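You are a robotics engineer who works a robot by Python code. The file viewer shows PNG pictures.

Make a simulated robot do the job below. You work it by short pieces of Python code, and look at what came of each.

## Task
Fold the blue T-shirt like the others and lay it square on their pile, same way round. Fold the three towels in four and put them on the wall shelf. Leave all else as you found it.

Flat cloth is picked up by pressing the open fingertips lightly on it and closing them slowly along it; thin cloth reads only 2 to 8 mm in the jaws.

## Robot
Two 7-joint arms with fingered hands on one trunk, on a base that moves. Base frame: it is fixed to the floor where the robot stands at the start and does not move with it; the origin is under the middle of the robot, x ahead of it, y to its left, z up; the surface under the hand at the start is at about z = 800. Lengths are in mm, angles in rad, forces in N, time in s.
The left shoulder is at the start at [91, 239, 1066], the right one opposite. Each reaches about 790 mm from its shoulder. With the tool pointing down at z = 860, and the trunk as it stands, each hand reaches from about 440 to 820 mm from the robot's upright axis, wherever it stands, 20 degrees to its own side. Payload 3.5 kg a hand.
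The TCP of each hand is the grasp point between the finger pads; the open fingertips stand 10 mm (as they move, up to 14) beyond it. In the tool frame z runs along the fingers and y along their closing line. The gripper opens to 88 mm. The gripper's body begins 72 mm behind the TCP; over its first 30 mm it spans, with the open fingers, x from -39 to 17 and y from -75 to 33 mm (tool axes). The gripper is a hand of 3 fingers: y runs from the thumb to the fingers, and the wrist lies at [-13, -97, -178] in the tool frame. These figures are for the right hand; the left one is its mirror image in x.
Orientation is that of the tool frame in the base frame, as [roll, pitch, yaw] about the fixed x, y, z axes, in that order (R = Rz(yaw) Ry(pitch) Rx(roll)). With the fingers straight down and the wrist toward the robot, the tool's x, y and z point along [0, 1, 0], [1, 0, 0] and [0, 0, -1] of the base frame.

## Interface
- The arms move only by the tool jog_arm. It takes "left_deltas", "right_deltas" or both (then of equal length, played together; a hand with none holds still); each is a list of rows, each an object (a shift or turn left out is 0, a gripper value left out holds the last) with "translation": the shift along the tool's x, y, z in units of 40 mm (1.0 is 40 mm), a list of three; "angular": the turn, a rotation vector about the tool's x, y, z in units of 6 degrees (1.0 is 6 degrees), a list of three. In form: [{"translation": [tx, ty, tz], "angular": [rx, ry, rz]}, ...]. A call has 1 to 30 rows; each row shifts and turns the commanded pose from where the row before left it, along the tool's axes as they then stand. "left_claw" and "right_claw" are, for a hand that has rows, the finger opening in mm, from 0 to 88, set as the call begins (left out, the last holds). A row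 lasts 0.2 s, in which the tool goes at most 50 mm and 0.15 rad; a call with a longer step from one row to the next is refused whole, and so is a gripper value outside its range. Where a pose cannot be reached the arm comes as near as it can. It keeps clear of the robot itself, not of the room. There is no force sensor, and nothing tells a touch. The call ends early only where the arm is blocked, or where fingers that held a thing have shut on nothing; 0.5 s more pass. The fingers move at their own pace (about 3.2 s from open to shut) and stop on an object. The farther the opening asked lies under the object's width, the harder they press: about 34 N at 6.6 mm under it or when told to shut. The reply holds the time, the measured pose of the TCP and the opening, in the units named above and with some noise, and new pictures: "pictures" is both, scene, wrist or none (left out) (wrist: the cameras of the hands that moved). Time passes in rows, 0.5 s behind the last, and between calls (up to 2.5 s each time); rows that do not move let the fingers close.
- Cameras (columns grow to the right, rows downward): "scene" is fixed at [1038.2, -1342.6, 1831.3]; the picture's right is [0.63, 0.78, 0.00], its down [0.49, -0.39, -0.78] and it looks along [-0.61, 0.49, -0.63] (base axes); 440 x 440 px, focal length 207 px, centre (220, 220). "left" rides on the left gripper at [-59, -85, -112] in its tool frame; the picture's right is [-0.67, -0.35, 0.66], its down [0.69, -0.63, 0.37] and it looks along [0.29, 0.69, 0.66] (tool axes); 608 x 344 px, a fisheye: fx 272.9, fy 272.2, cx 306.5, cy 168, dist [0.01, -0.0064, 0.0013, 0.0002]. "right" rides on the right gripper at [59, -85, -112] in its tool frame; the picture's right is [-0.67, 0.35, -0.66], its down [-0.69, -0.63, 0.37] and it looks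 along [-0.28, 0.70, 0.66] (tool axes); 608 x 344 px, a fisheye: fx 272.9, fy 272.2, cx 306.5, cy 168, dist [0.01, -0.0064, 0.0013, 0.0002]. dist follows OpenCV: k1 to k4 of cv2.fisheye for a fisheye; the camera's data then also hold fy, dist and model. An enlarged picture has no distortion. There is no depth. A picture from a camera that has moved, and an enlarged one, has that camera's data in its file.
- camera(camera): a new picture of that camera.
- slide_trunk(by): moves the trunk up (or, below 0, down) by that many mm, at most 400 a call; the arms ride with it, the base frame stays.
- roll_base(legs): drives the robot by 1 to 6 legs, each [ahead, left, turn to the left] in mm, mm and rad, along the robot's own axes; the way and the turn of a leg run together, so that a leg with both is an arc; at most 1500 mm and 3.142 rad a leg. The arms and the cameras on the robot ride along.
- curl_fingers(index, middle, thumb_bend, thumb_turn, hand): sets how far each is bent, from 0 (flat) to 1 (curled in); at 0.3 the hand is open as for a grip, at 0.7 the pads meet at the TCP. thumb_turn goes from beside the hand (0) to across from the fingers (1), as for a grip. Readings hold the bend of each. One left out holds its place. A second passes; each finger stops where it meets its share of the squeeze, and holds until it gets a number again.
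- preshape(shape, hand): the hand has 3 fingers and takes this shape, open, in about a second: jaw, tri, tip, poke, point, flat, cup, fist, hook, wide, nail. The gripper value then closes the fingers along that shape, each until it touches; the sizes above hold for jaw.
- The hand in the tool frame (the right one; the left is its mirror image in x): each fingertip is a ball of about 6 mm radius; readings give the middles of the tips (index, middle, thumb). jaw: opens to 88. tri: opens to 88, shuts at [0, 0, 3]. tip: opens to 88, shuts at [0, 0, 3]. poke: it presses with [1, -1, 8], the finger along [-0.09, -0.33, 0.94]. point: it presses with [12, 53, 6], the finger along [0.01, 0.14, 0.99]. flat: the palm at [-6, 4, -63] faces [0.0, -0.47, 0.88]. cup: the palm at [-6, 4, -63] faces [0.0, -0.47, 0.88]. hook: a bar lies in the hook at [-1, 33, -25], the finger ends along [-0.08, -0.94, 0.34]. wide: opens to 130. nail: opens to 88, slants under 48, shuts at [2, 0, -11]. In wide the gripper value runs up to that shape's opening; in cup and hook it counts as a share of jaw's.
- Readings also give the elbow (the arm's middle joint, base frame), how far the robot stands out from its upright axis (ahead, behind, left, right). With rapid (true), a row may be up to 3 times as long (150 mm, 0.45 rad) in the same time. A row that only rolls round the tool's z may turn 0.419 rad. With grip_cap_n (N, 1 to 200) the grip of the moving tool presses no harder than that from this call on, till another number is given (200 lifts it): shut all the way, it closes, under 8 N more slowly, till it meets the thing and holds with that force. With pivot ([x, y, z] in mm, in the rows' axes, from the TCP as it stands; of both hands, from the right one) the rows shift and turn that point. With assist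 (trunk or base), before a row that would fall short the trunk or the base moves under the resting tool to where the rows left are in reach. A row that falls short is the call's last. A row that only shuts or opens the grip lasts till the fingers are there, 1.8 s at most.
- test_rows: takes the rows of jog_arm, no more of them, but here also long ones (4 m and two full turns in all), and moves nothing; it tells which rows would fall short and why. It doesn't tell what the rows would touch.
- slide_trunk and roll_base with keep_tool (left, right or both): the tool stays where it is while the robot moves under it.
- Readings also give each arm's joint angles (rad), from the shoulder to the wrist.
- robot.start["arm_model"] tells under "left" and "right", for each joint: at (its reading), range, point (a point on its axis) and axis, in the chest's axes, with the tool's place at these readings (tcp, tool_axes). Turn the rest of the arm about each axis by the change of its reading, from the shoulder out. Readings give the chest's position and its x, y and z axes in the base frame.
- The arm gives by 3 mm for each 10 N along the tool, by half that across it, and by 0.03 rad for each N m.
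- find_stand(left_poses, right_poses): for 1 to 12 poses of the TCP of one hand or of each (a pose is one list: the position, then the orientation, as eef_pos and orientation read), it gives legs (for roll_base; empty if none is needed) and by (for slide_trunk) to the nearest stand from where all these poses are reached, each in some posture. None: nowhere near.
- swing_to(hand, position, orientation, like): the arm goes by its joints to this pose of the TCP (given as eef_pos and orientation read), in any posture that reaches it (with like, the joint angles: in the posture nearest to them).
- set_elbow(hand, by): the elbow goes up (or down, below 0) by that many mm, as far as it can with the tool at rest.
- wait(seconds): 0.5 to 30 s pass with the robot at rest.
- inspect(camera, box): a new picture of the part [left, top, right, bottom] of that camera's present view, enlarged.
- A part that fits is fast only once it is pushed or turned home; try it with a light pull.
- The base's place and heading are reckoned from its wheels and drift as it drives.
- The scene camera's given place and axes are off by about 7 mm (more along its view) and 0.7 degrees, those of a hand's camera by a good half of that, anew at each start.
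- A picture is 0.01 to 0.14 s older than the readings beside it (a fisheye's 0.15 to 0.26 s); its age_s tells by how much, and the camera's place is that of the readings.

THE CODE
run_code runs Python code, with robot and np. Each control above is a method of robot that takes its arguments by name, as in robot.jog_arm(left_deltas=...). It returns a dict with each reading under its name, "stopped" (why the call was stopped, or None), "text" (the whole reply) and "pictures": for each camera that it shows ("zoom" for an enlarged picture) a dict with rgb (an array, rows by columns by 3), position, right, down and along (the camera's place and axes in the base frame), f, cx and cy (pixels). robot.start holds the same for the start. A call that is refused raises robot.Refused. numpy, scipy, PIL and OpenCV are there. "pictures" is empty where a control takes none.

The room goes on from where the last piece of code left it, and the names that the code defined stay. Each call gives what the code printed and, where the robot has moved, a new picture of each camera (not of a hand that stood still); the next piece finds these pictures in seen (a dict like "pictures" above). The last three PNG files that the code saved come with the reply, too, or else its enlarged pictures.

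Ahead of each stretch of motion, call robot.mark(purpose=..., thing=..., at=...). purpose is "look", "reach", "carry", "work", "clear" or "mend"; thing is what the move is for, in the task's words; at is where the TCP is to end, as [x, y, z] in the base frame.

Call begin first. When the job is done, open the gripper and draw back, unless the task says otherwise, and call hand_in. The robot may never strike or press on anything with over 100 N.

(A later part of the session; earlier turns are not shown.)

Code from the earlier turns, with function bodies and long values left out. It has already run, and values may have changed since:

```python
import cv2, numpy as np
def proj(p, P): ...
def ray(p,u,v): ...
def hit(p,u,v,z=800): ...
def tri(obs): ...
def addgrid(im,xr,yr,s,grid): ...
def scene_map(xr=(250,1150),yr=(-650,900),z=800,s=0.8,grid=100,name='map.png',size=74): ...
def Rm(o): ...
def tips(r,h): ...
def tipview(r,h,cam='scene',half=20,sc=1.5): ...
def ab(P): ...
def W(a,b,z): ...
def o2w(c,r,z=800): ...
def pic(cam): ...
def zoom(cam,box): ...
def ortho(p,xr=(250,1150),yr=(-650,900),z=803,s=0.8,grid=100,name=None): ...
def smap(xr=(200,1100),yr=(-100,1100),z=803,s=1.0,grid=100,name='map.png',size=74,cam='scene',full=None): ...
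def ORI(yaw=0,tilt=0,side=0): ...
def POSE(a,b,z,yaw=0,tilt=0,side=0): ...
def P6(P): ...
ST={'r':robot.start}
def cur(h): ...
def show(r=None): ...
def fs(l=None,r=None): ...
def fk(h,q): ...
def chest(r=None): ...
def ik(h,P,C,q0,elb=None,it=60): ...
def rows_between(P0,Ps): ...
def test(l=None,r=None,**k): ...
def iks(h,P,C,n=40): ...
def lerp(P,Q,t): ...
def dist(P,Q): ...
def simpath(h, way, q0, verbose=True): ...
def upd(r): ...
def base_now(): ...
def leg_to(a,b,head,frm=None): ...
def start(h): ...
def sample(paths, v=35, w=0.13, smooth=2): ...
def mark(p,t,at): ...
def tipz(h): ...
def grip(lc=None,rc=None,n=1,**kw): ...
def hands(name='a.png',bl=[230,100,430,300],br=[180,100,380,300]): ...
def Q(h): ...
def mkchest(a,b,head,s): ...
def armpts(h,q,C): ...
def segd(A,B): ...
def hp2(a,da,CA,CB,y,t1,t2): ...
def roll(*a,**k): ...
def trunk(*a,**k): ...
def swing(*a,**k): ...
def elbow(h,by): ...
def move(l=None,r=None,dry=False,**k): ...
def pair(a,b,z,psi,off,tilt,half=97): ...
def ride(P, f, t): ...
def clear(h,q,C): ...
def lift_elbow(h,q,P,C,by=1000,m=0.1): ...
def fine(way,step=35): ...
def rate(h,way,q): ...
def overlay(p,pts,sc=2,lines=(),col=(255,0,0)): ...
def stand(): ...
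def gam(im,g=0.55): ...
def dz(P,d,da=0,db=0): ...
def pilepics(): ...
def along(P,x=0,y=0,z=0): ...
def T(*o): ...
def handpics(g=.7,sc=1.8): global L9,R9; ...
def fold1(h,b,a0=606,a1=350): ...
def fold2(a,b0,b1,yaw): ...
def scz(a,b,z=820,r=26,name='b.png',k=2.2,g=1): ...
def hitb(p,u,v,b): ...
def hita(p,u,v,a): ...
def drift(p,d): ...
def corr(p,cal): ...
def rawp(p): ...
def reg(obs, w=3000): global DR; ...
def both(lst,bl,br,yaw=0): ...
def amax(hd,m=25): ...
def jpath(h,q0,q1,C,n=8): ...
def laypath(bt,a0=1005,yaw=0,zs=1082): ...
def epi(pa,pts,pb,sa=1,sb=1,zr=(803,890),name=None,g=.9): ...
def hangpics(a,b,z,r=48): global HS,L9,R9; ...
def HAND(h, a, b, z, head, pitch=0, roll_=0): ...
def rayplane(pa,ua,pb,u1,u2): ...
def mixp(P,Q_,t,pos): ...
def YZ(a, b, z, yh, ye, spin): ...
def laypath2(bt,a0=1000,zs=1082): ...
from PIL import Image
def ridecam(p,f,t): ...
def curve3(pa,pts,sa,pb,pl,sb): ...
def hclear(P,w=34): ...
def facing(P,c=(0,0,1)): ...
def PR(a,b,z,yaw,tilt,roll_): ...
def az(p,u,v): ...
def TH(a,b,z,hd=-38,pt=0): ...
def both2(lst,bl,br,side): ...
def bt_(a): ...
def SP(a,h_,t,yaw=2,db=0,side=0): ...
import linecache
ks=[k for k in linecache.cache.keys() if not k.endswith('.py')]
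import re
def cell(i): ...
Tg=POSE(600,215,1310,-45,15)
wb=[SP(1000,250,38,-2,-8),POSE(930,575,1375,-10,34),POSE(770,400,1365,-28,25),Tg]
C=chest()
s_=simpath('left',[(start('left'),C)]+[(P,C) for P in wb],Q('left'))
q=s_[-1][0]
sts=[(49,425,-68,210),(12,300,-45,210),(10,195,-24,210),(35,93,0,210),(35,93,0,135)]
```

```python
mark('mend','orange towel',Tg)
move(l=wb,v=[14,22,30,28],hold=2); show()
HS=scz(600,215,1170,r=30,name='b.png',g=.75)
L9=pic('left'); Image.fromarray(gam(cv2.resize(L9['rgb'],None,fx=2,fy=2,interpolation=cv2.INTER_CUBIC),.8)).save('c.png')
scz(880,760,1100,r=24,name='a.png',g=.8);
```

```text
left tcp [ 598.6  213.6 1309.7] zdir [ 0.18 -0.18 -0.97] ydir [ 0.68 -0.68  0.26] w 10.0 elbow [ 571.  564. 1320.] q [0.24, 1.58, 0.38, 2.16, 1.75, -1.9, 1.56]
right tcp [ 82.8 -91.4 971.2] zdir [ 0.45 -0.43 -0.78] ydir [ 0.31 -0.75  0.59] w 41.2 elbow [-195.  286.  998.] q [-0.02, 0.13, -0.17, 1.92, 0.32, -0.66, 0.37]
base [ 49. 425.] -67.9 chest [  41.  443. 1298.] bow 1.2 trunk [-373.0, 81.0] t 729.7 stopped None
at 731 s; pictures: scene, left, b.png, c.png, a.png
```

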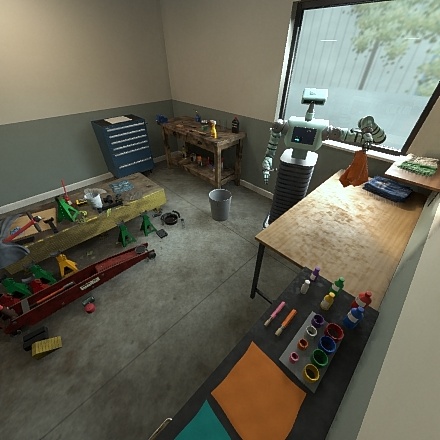

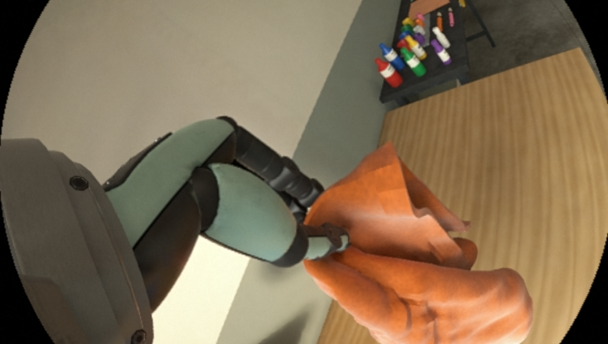

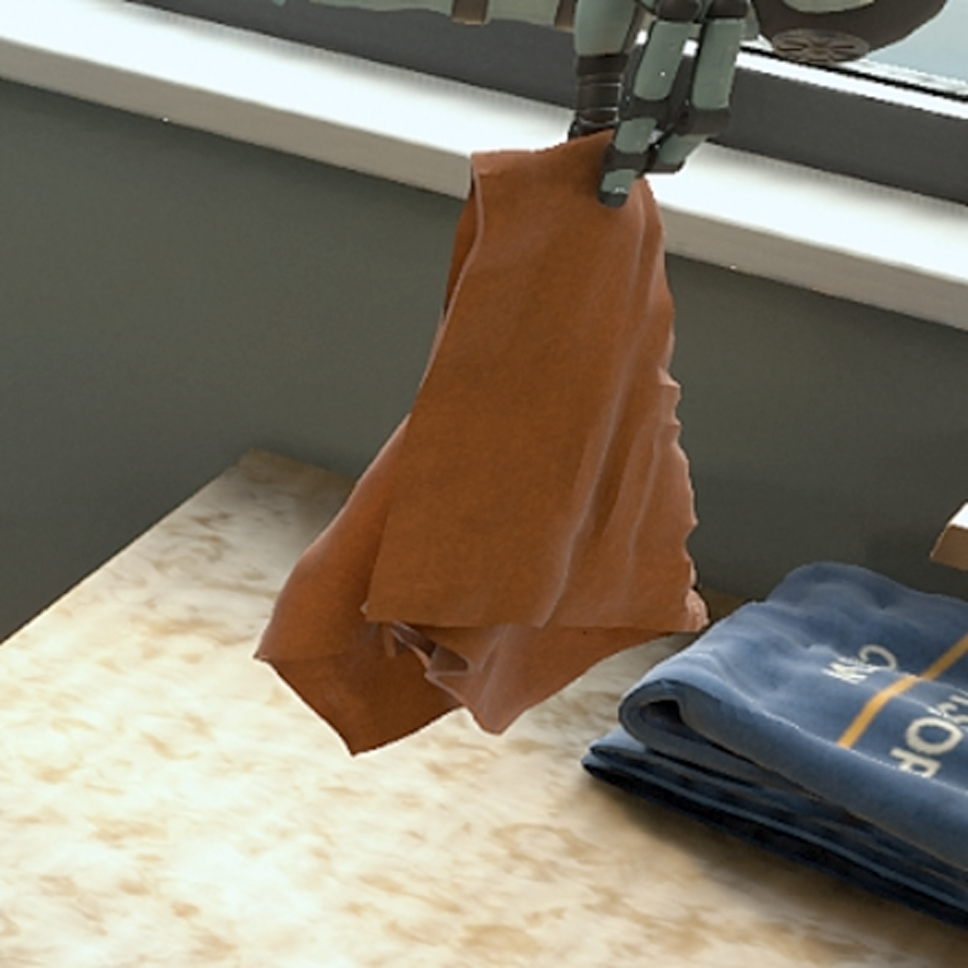

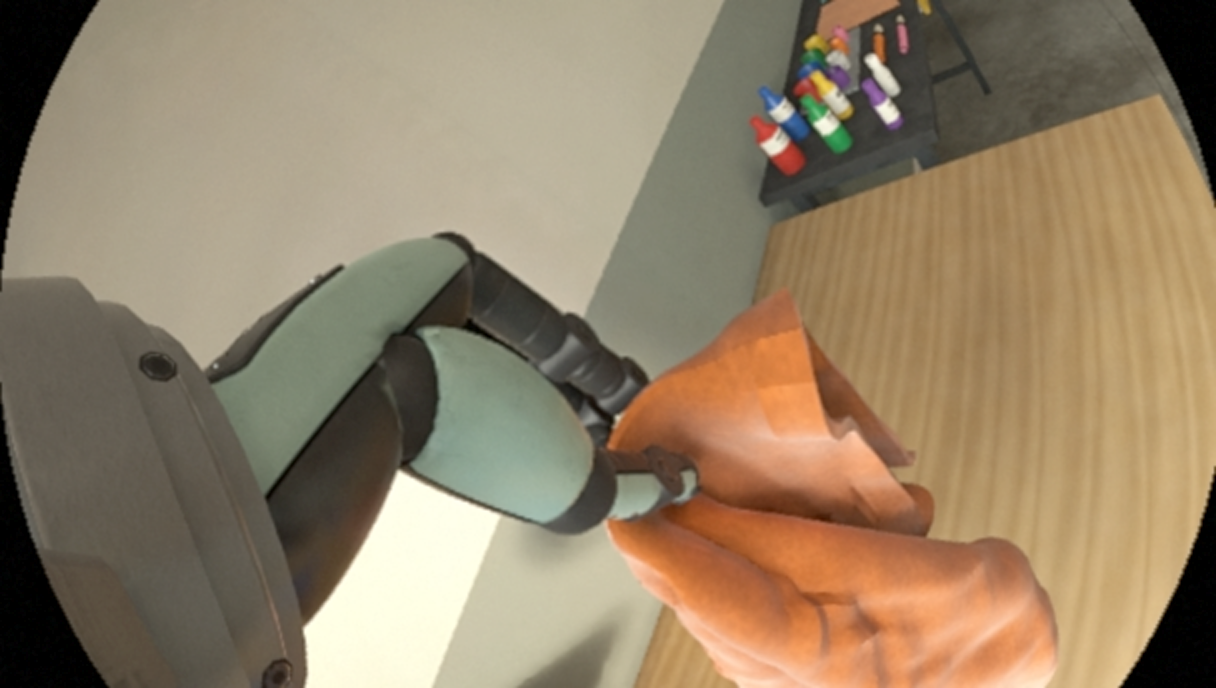

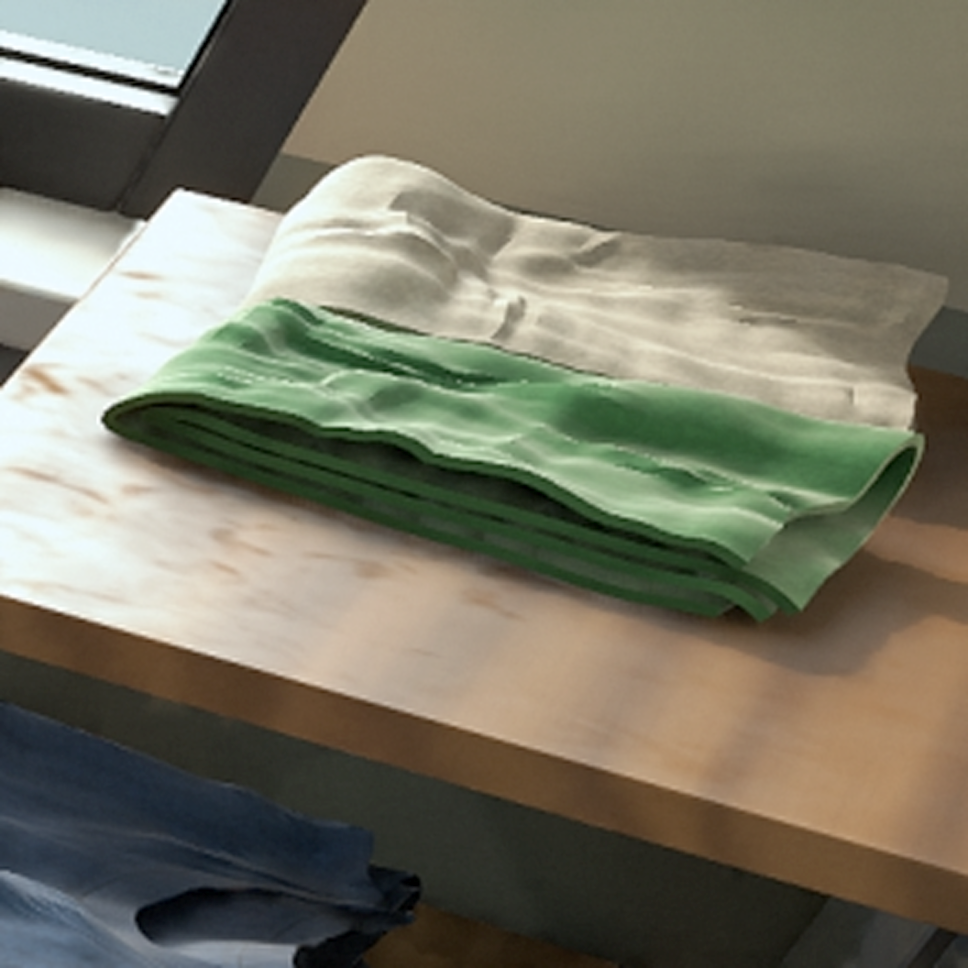

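```python
Lz=zoom('left',[370,160,550,340]); Image.fromarray(gam(cv2.resize(Lz['rgb'],None,fx=1.6,fy=1.6,interpolation=cv2.INTER_CUBIC),.8)).save('c.png')
Hz=scz(570,190,1100,r=15,name='b.png',g=.65)
print('C4',T((L9,912/2,458/2),(HS,365/2.2,612/2.2)))
print('ear',T((L9,790/2,292/2),(HS,473/2.2,155/2.2)))
print('left low',T((L9,1052/2,660/2),(HS,255/2.2,658/2.2)))
Image.fromarray(gam(overlay(HS,list(tips(ST['r'],'left')),sc=2.2),.8)).save('a.png')
```

```text
C4 ([595.0, 148.0, 1132.0], 3.8)
ear ([553.0, 177.0, 1315.0], 1.1)
left low ([524.0, 242.0, 1047.0], 9.2)
at 734 s; pictures: c.png, b.png, a.png
```

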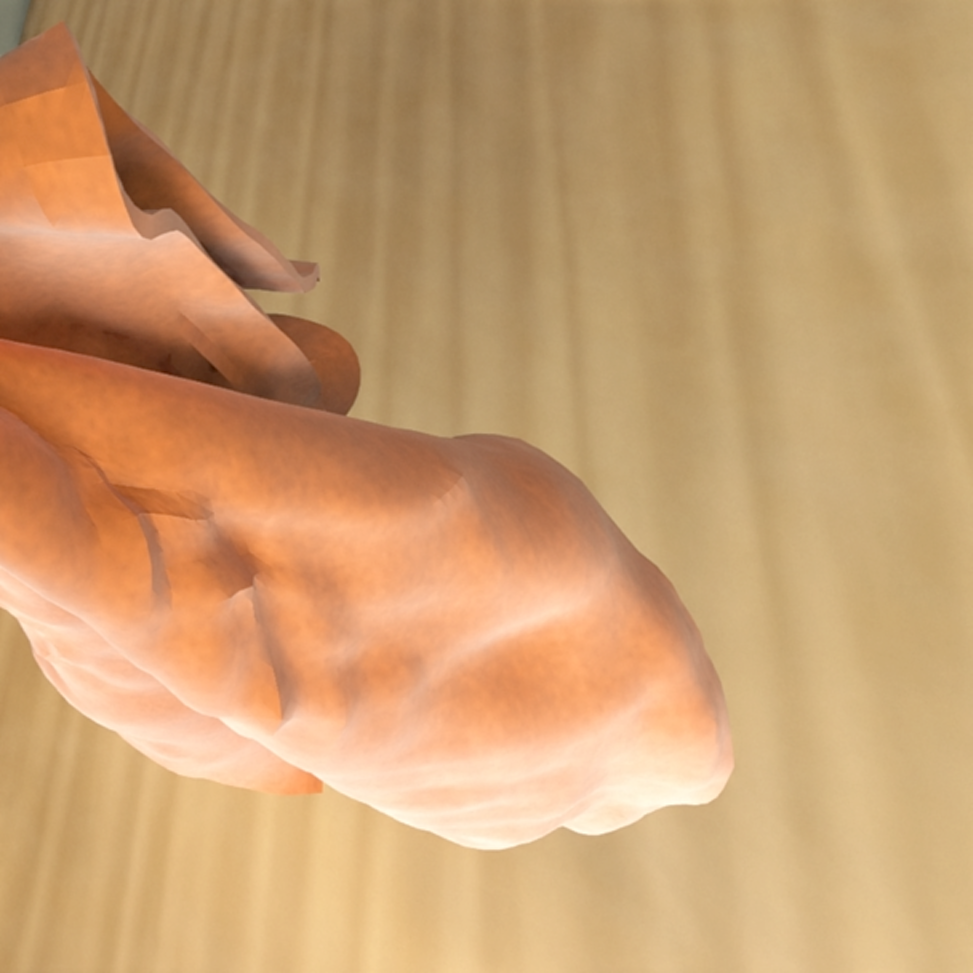

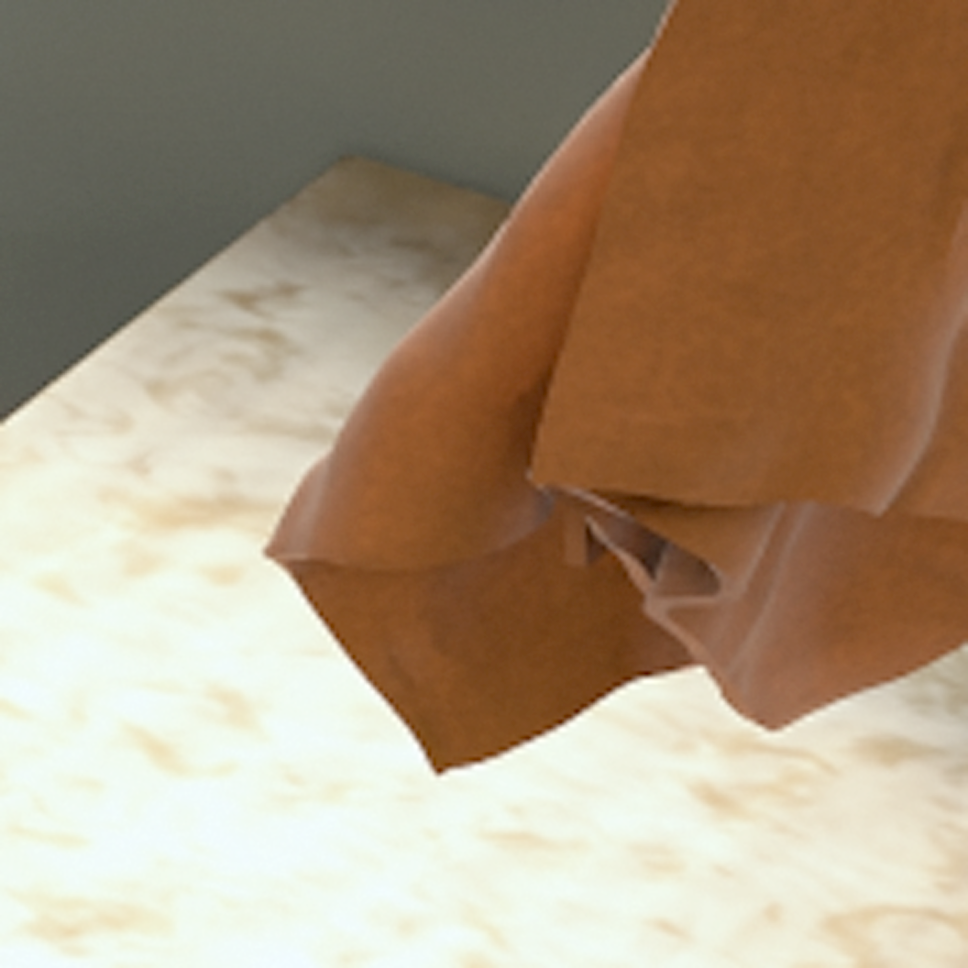

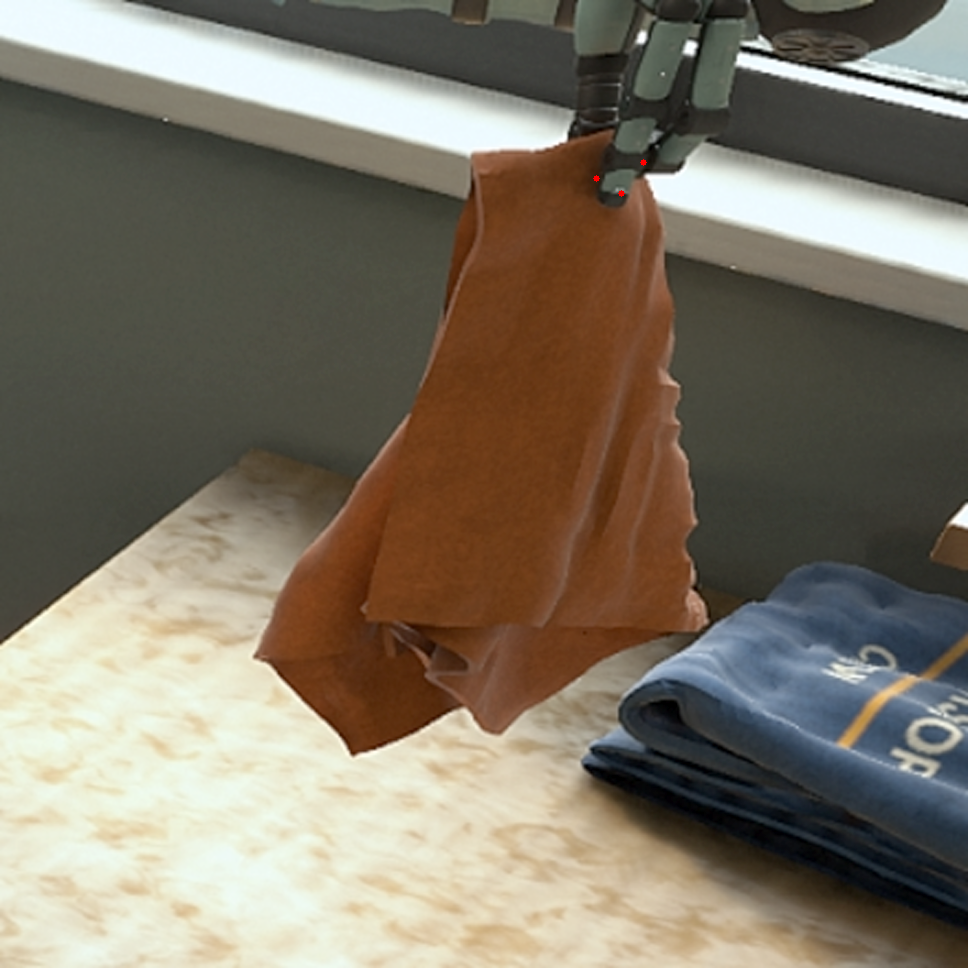

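```python
mark('mend','orange towel',POSE(610,165,1152))
roll((12,300,-45),(10,195,-24),(35,93,0),keep_tool='left'); show()
trunk(-75,keep_tool='left'); show()
hangpics(600,200,1170,r=34)
```

```text
left tcp [ 597.1  215.7 1311.1] zdir [ 0.19 -0.19 -0.96] ydir [ 0.68 -0.68  0.26] w 10.0 elbow [ 337.  464. 1272.] q [1.2, 0.75, -0.36, 1.55, 1.76, -1.68, 0.53]
right tcp [517.6 -76.4 971.2] zdir [ 0.57  0.25 -0.78] ydir [ 0.81 -0.01  0.59] w 41.2 elbow [  60. -183. 1000.] q [-0.02, 0.13, -0.17, 1.92, 0.32, -0.65, 0.36]
base [36. 94.] -0.4 chest [  10.   93. 1300.] bow 1.2 trunk [-374.0, 81.0] t 745.0 stopped None
left tcp [ 597.2  215.9 1311.7] zdir [ 0.19 -0.19 -0.96] ydir [ 0.68 -0.68  0.26] w 10.0 elbow [ 359.  456. 1251.] q [1.44, 0.8, -0.36, 1.47, 1.91, -1.81, 0.63]
right tcp [517.5 -76.6 896.6] zdir [ 0.57  0.25 -0.78] ydir [ 0.81 -0.01  0.59] w 41.2 elbow [  61. -186.  922.] q [-0.02, 0.14, -0.17, 1.98, 0.3, -0.66, 0.39]
base [36. 94.] -0.4 chest [  25.   93. 1224.] bow 3.9 trunk [-299.0, 156.0] t 746.9 stopped None
at 747 s; pictures: scene, right, b.png, c.png
```

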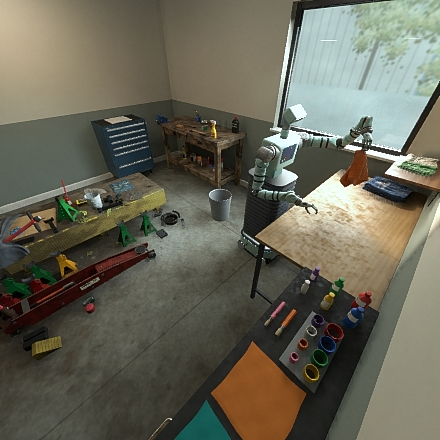

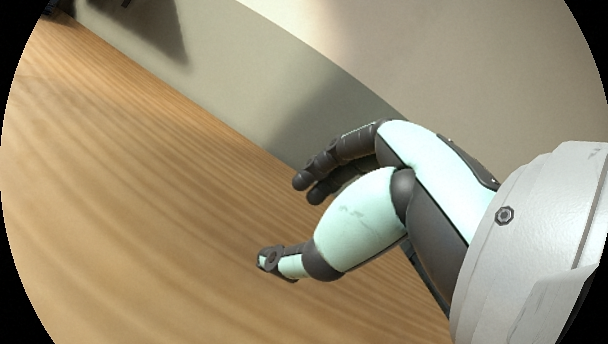

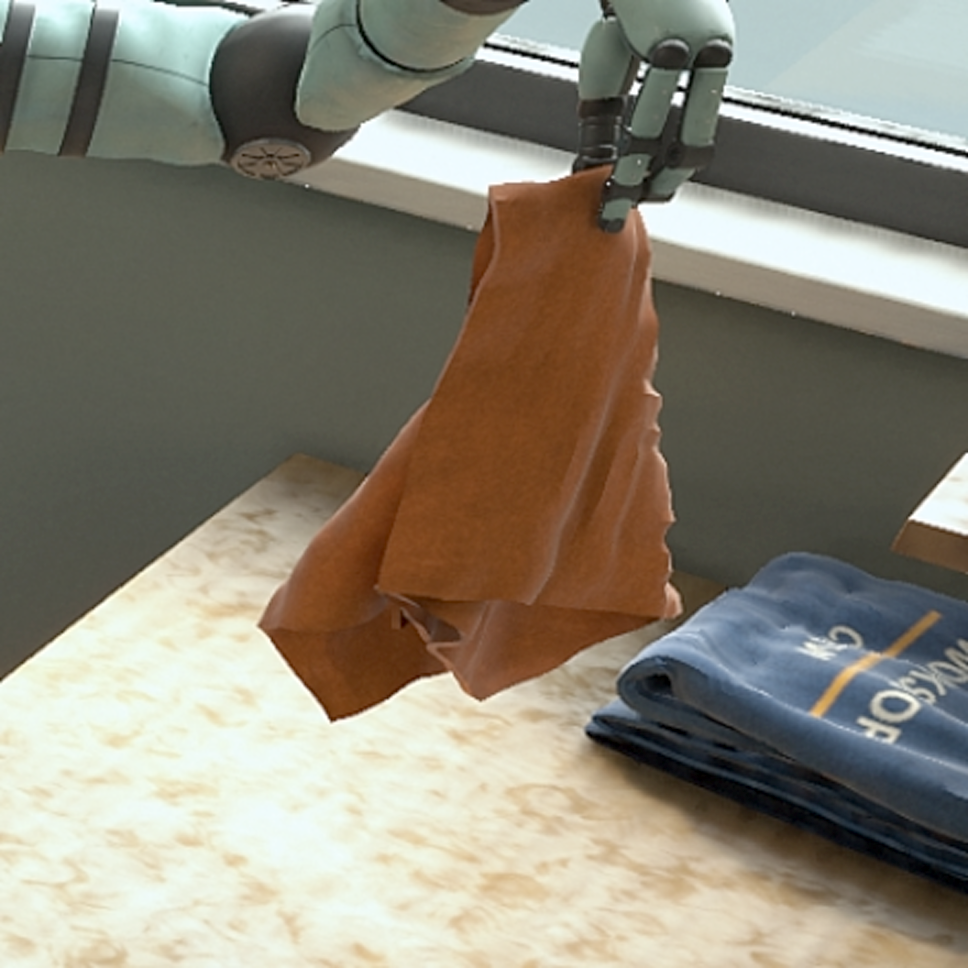

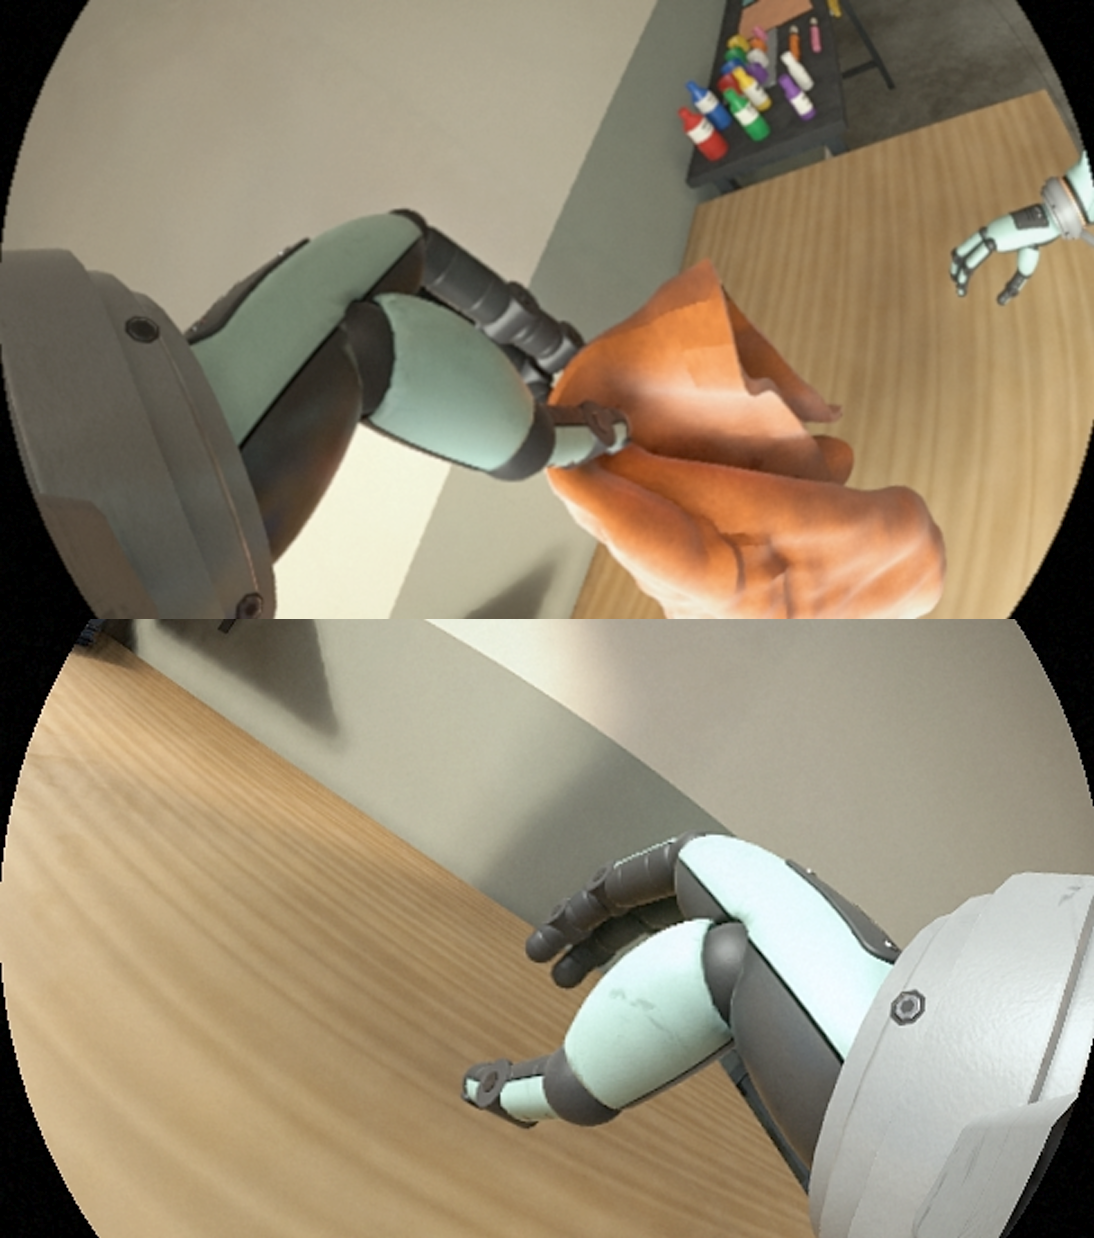

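```python
G=HAND('right',606,163,1150,42,0)
pre=along(G,z=-78)
rw=[mixp(start('right'),pre,.55,(520,20,1040)),pre]
simpath('right',[(start('right'),chest())]+[(P,chest()) for P in rw+[G]],Q('right'))
if move(r=rw+[G],v=28,w=.13,dry=True):
    mark('reach','orange towel',G)
    move(r=rw,v=[30,22],w=.13,rc=30); show()
    RZ=zoom('right',[140,110,360,330]); Image.fromarray(gam(cv2.resize(RZ['rgb'],None,fx=1.6,fy=1.6,interpolation=cv2.INTER_CUBIC),.65)).save('a.png')
    Lz=zoom('left',[390,150,550,310]); Image.fromarray(gam(cv2.resize(Lz['rgb'],None,fx=1.6,fy=1.6,interpolation=cv2.INTER_CUBIC),.8)).save('c.png')
    Hz=scz(580,160,1140,r=16,name='b.png',g=.65)
```

```text
right [517. -77. 897.] q [-0.01  0.14 -0.17  1.97  0.3  -0.66  0.38] elb [  63. -186.  922.] margin 0.54 err 0.0
  right [ 520.   20. 1040.] q [ 0.01 -0.37 -0.16  2.16  0.22 -0.81  0.79] elb [ 72. -35. 942.] margin 0.03 err 0.3
  right [ 548.  111. 1150.] q [ 0.31 -0.37 -0.42  2.   -0.45 -0.94  2.09] elb [144. -23. 959.] margin 0.03 err 0.0
  right [ 606.  163. 1150.] q [ 0.57 -0.37 -0.35  1.66 -0.59 -0.91  2.34] elb [203. -16. 987.] margin 0.03 err 0.0
15 rows: every row is in reach
left tcp [ 597.9  216.4 1310.7] zdir [ 0.19 -0.19 -0.96] ydir [ 0.68 -0.68  0.26] w 10.0 elbow [ 359.  456. 1250.] q [1.43, 0.8, -0.36, 1.48, 1.91, -1.81, 0.63]
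right tcp [ 549.   112.  1149.1] zdir [0.74 0.67 0.  ] ydir [ 0.67 -0.74 -0.  ] w 28.8 elbow [ 217. -120.  962.] q [0.54, 0.01, -0.63, 2.02, -0.32, -1.31, 2.64]
base [36. 94.] -0.4 chest [  26.   93. 1224.] bow 3.9 trunk [-299.0, 156.0] t 751.4 stopped None
at 752 s; pictures: scene, right, a.png, c.png, b.png
```

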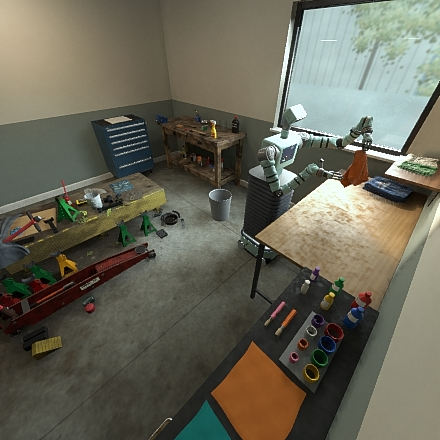

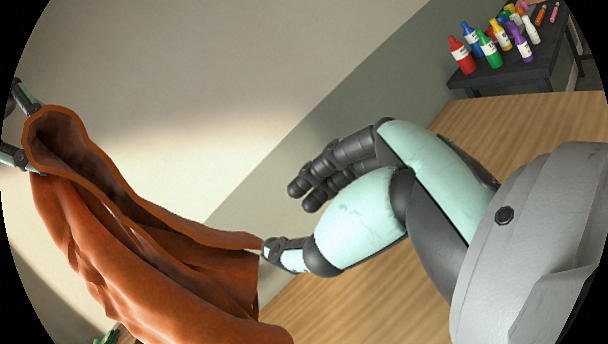

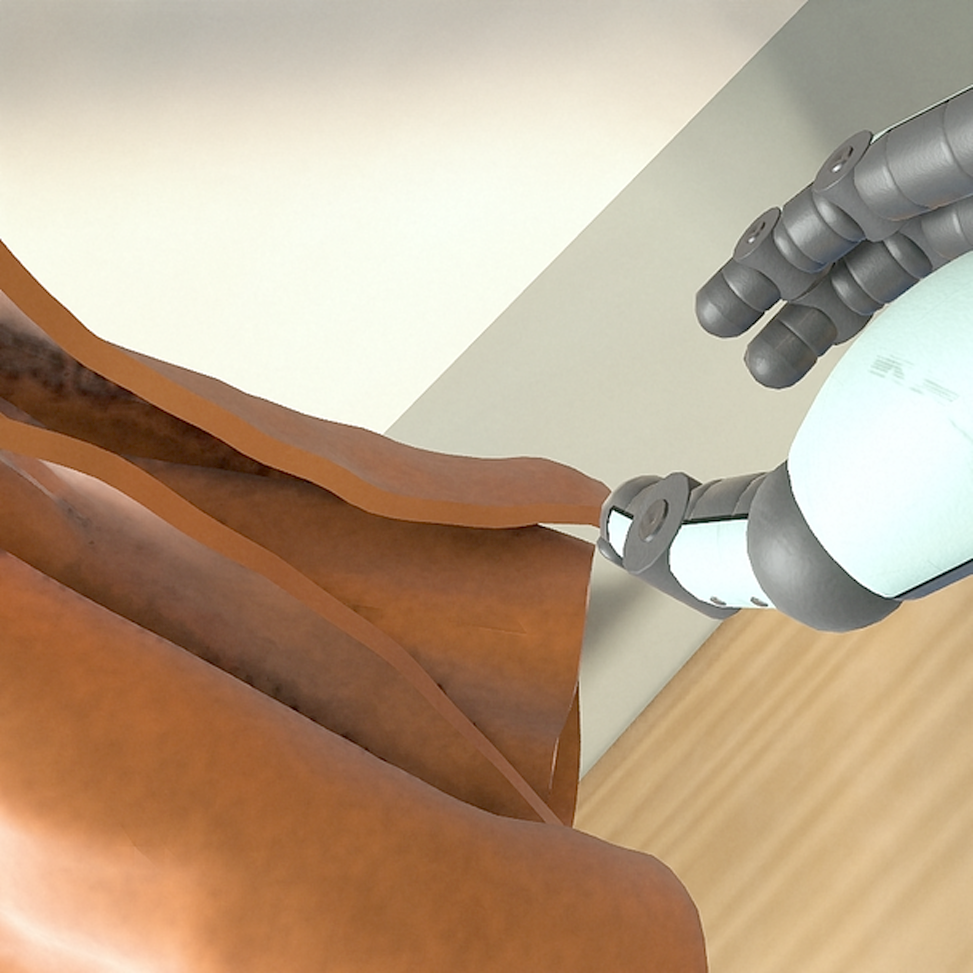

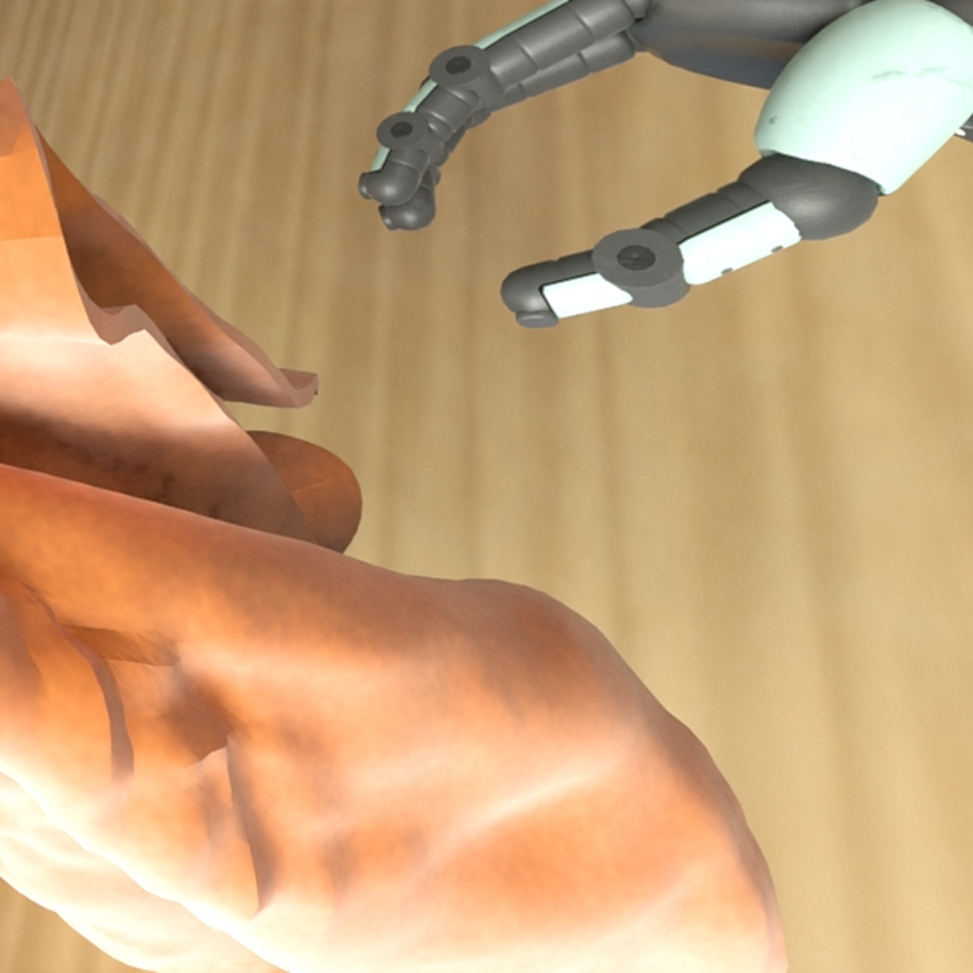

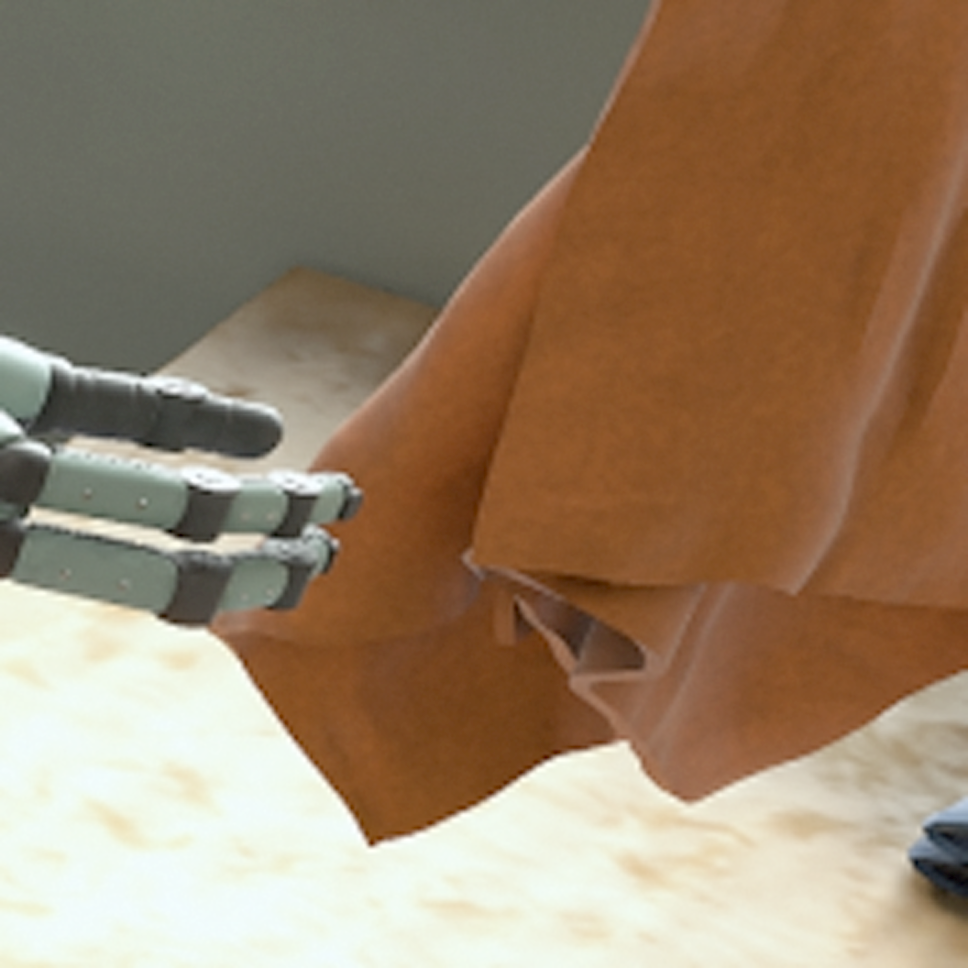

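```python
tr=tips(ST['r'],'right'); print(ab(tr).round())
print('in Lz',(proj(Lz,tr)*1.6).round().tolist()); print('in Hz',(proj(Hz,tr)*2.2).round().tolist()); print('in RZ',(proj(RZ,tr)*1.6).round().tolist())
print('C4 L+S',T((Lz,317/1.6,382/1.6),(Hz,470/2.2,560/2.2)))
print('C4 L+R',T((Lz,317/1.6,382/1.6),(RZ,612/1.6,510/1.6)))
print('C4 R+S',T((RZ,612/1.6,510/1.6),(Hz,470/2.2,560/2.2)))
print('L4 edge'); E=curve3(RZ,[(590,513),(520,515),(450,512),(380,500),(300,462),(200,412)],1.6,Lz,[(40,130),(100,205),(150,248),(210,310),(260,347),(282,370),(317,380)],1.6)
print('inner lobe',T((RZ,590/1.6,548/1.6),(Lz,320/1.6,442/1.6)))
print('L4 bottom edge'); curve3(Hz,[(520,570),(600,580),(700,583),(795,592)],2.2,Lz,[(317,382),(300,404),(270,404),(225,399),(150,390),(50,370)],1.6);
```

```text
[[ 565.   98. 1154.]
 [ 566.   99. 1140.]
 [ 537.  130. 1149.]]
in Lz [[385.0, 181.0], [401.0, 210.0], [526.0, 296.0]]
in Hz [[333.0, 509.0], [315.0, 565.0], [265.0, 441.0]]
in RZ [[748.0, 292.0], [796.0, 347.0], [661.0, 514.0]]
C4 L+S ([585.0, 148.0, 1131.0], 1.1)
C4 L+R ([586.0, 148.0, 1135.0], 1.3)
C4 R+S ([585.0, 146.0, 1134.0], 2.1)
L4 edge
(590, 513) [ 585.  150. 1139.] 0.0 [310. 378.]
(520, 515) [ 578.  156. 1152.] 0.5 [317. 380.]
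(450, 512) [ 573.  161. 1163.] 0.9 [317. 380.]
(380, 500) [ 569.  165. 1174.] 0.6 [317. 380.]
(300, 462) [ 569.  169. 1188.] 0.0 [292. 373.]
(200, 412) [ 567.  171. 1205.] 0.0 [266. 353.]
inner lobe ([588.0, 160.0, 1130.0], 4.7)
L4 bottom edge
(520, 570) [ 593.  155. 1129.] 0.1 [290. 404.]
(600, 580) [ 609.  156. 1133.] 0.1 [225. 399.]
(700, 583) [ 628.  158. 1139.] 0.2 [153. 390.]
(795, 592) [ 647.  157. 1145.] 0.1 [ 88. 378.]
at 752 s; pictures: none, as the robot has not moved
```

```python
print('edge via scene'); E=curve3(RZ,[(590,513),(520,515),(450,512),(380,500),(300,462),(200,412)],1.6,Hz,[(470,560),(482,500),(505,410),(535,300),(565,200),(592,145),(655,0)],2.2)
print('rim'); Rim=curve3(RZ,[(593,548),(588,600),(582,665),(565,720),(552,790)],1.6,Lz,[(250,432),(290,432),(325,445),(350,468),(361,500),(356,530),(343,553)],1.6)
print('L1 edge'); E1=curve3(RZ,[(100,455),(200,520),(300,590),(400,660),(480,745),(555,820)],1.6,Lz,[(135,305),(180,360),(225,405),(270,460),(300,510),(312,540)],1.6)
for hd in (10,20,30,42):
    G=HAND('right',598,160,1156,hd,0); print(hd,rate('right',[(start('right'),chest()),(along(G,z=-45),chest()),(G,chest())],Q('right')))
```

```text
edge via scene
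(590, 513) [ 582.  149. 1140.] 0.1 [478. 520.]
(520, 515) [ 578.  156. 1151.] 0.0 [493. 459.]
(450, 512) [ 574.  163. 1163.] 0.2 [508. 401.]
(380, 500) [ 571.  167. 1173.] 0.2 [521. 350.]
(300, 462) [ 569.  169. 1188.] 0.1 [540. 283.]
(200, 412) [ 566.  171. 1205.] 0.2 [562. 208.]
rim
(593, 548) [ 606.  162. 1124.] 0.6 [250. 432.]
(588, 600) [ 586.  164. 1126.] 0.0 [321. 443.]
(582, 665) [ 579.  172. 1120.] 0.0 [355. 483.]
(565, 720) [ 581.  183. 1114.] 0.0 [355. 531.]
(552, 790) [ 582.  192. 1108.] 4.5 [343. 553.]
L1 edge
(100, 455) [ 570.  187. 1211.] 0.1 [229. 410.]
(200, 520) [ 572.  188. 1192.] 0.0 [257. 444.]
(300, 590) [ 575.  189. 1172.] 0.0 [282. 481.]
(400, 660) [ 580.  191. 1148.] 0.1 [304. 521.]
(480, 745) [ 583.  194. 1125.] 4.1 [312. 540.]
(555, 820) [ 587.  193. 1104.] 10.0 [312. 540.]
10 (np.float64(26.6), 0.03, (127, 'table'), array([ 0.77286581, -0.37143   , -0.5128348 ,  1.45166476, -0.79990884,
       -1.61949029,  2.97197   ]))
20 (np.float64(0.1), 0.03, (127, 'table'), array([ 0.74940377, -0.35009956, -0.53516147,  1.46531148, -0.7815705 ,
       -1.50060951,  2.97197   ]))
30 (np.float64(0.0), 0.15, (127, 'table'), array([ 0.72411531, -0.2235243 , -0.58145157,  1.6048228 , -0.60184929,
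       -1.38751831,  2.85347547]))
42 (np.float64(0.0), 0.28, (127, 'table'), array([ 0.7167825 , -0.07761702, -0.59353798,  1.72035059, -0.37970791,
       -1.23447493,  2.72147252]))
at 752 s; pictures: none, as the robot has not moved
```

```python
G=HAND('right',600,154.5,1157,32,0)
rw=[HAND('right',556,144,1156,35,0),HAND('right',578,150,1157,32,0),G]
move(r=rw,v=[14,10,8],w=.08); show(); print(tipz('right'))
RZ=zoom('right',[180,130,360,310]); Image.fromarray(gam(cv2.resize(RZ['rgb'],None,fx=1.6,fy=1.6,interpolation=cv2.INTER_CUBIC),.65)).save('a.png')
Lz=zoom('left',[400,170,520,290]); Image.fromarray(gam(cv2.resize(Lz['rgb'],None,fx=1.6,fy=1.6,interpolation=cv2.INTER_CUBIC),.8)).save('c.png')
Hz=scz(590,160,1145,r=12,name='b.png',g=.65)
```

```text
left tcp [ 597.9  216.9 1310.6] zdir [ 0.19 -0.19 -0.96] ydir [ 0.68 -0.68  0.26] w 10.0 elbow [ 359.  457. 1250.] q [1.43, 0.8, -0.36, 1.48, 1.91, -1.81, 0.63]
right tcp [ 600.4  154.4 1156.6] zdir [ 0.85  0.53 -0.  ] ydir [ 0.53 -0.85  0.  ] w 28.8 elbow [ 279.  -86. 1013.] q [0.82, -0.04, -0.71, 1.66, -0.37, -1.55, 3.0]
base [36. 94.] -0.4 chest [  26.   94. 1224.] bow 3.9 trunk [-299.0, 156.0] t 755.2 stopped None
[[613.8, 137.4, 1161.6], [614.8, 138.2, 1147.4], [591.9, 174.5, 1156.7]]
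at 756 s; pictures: scene, right, a.png, c.png, b.png
```

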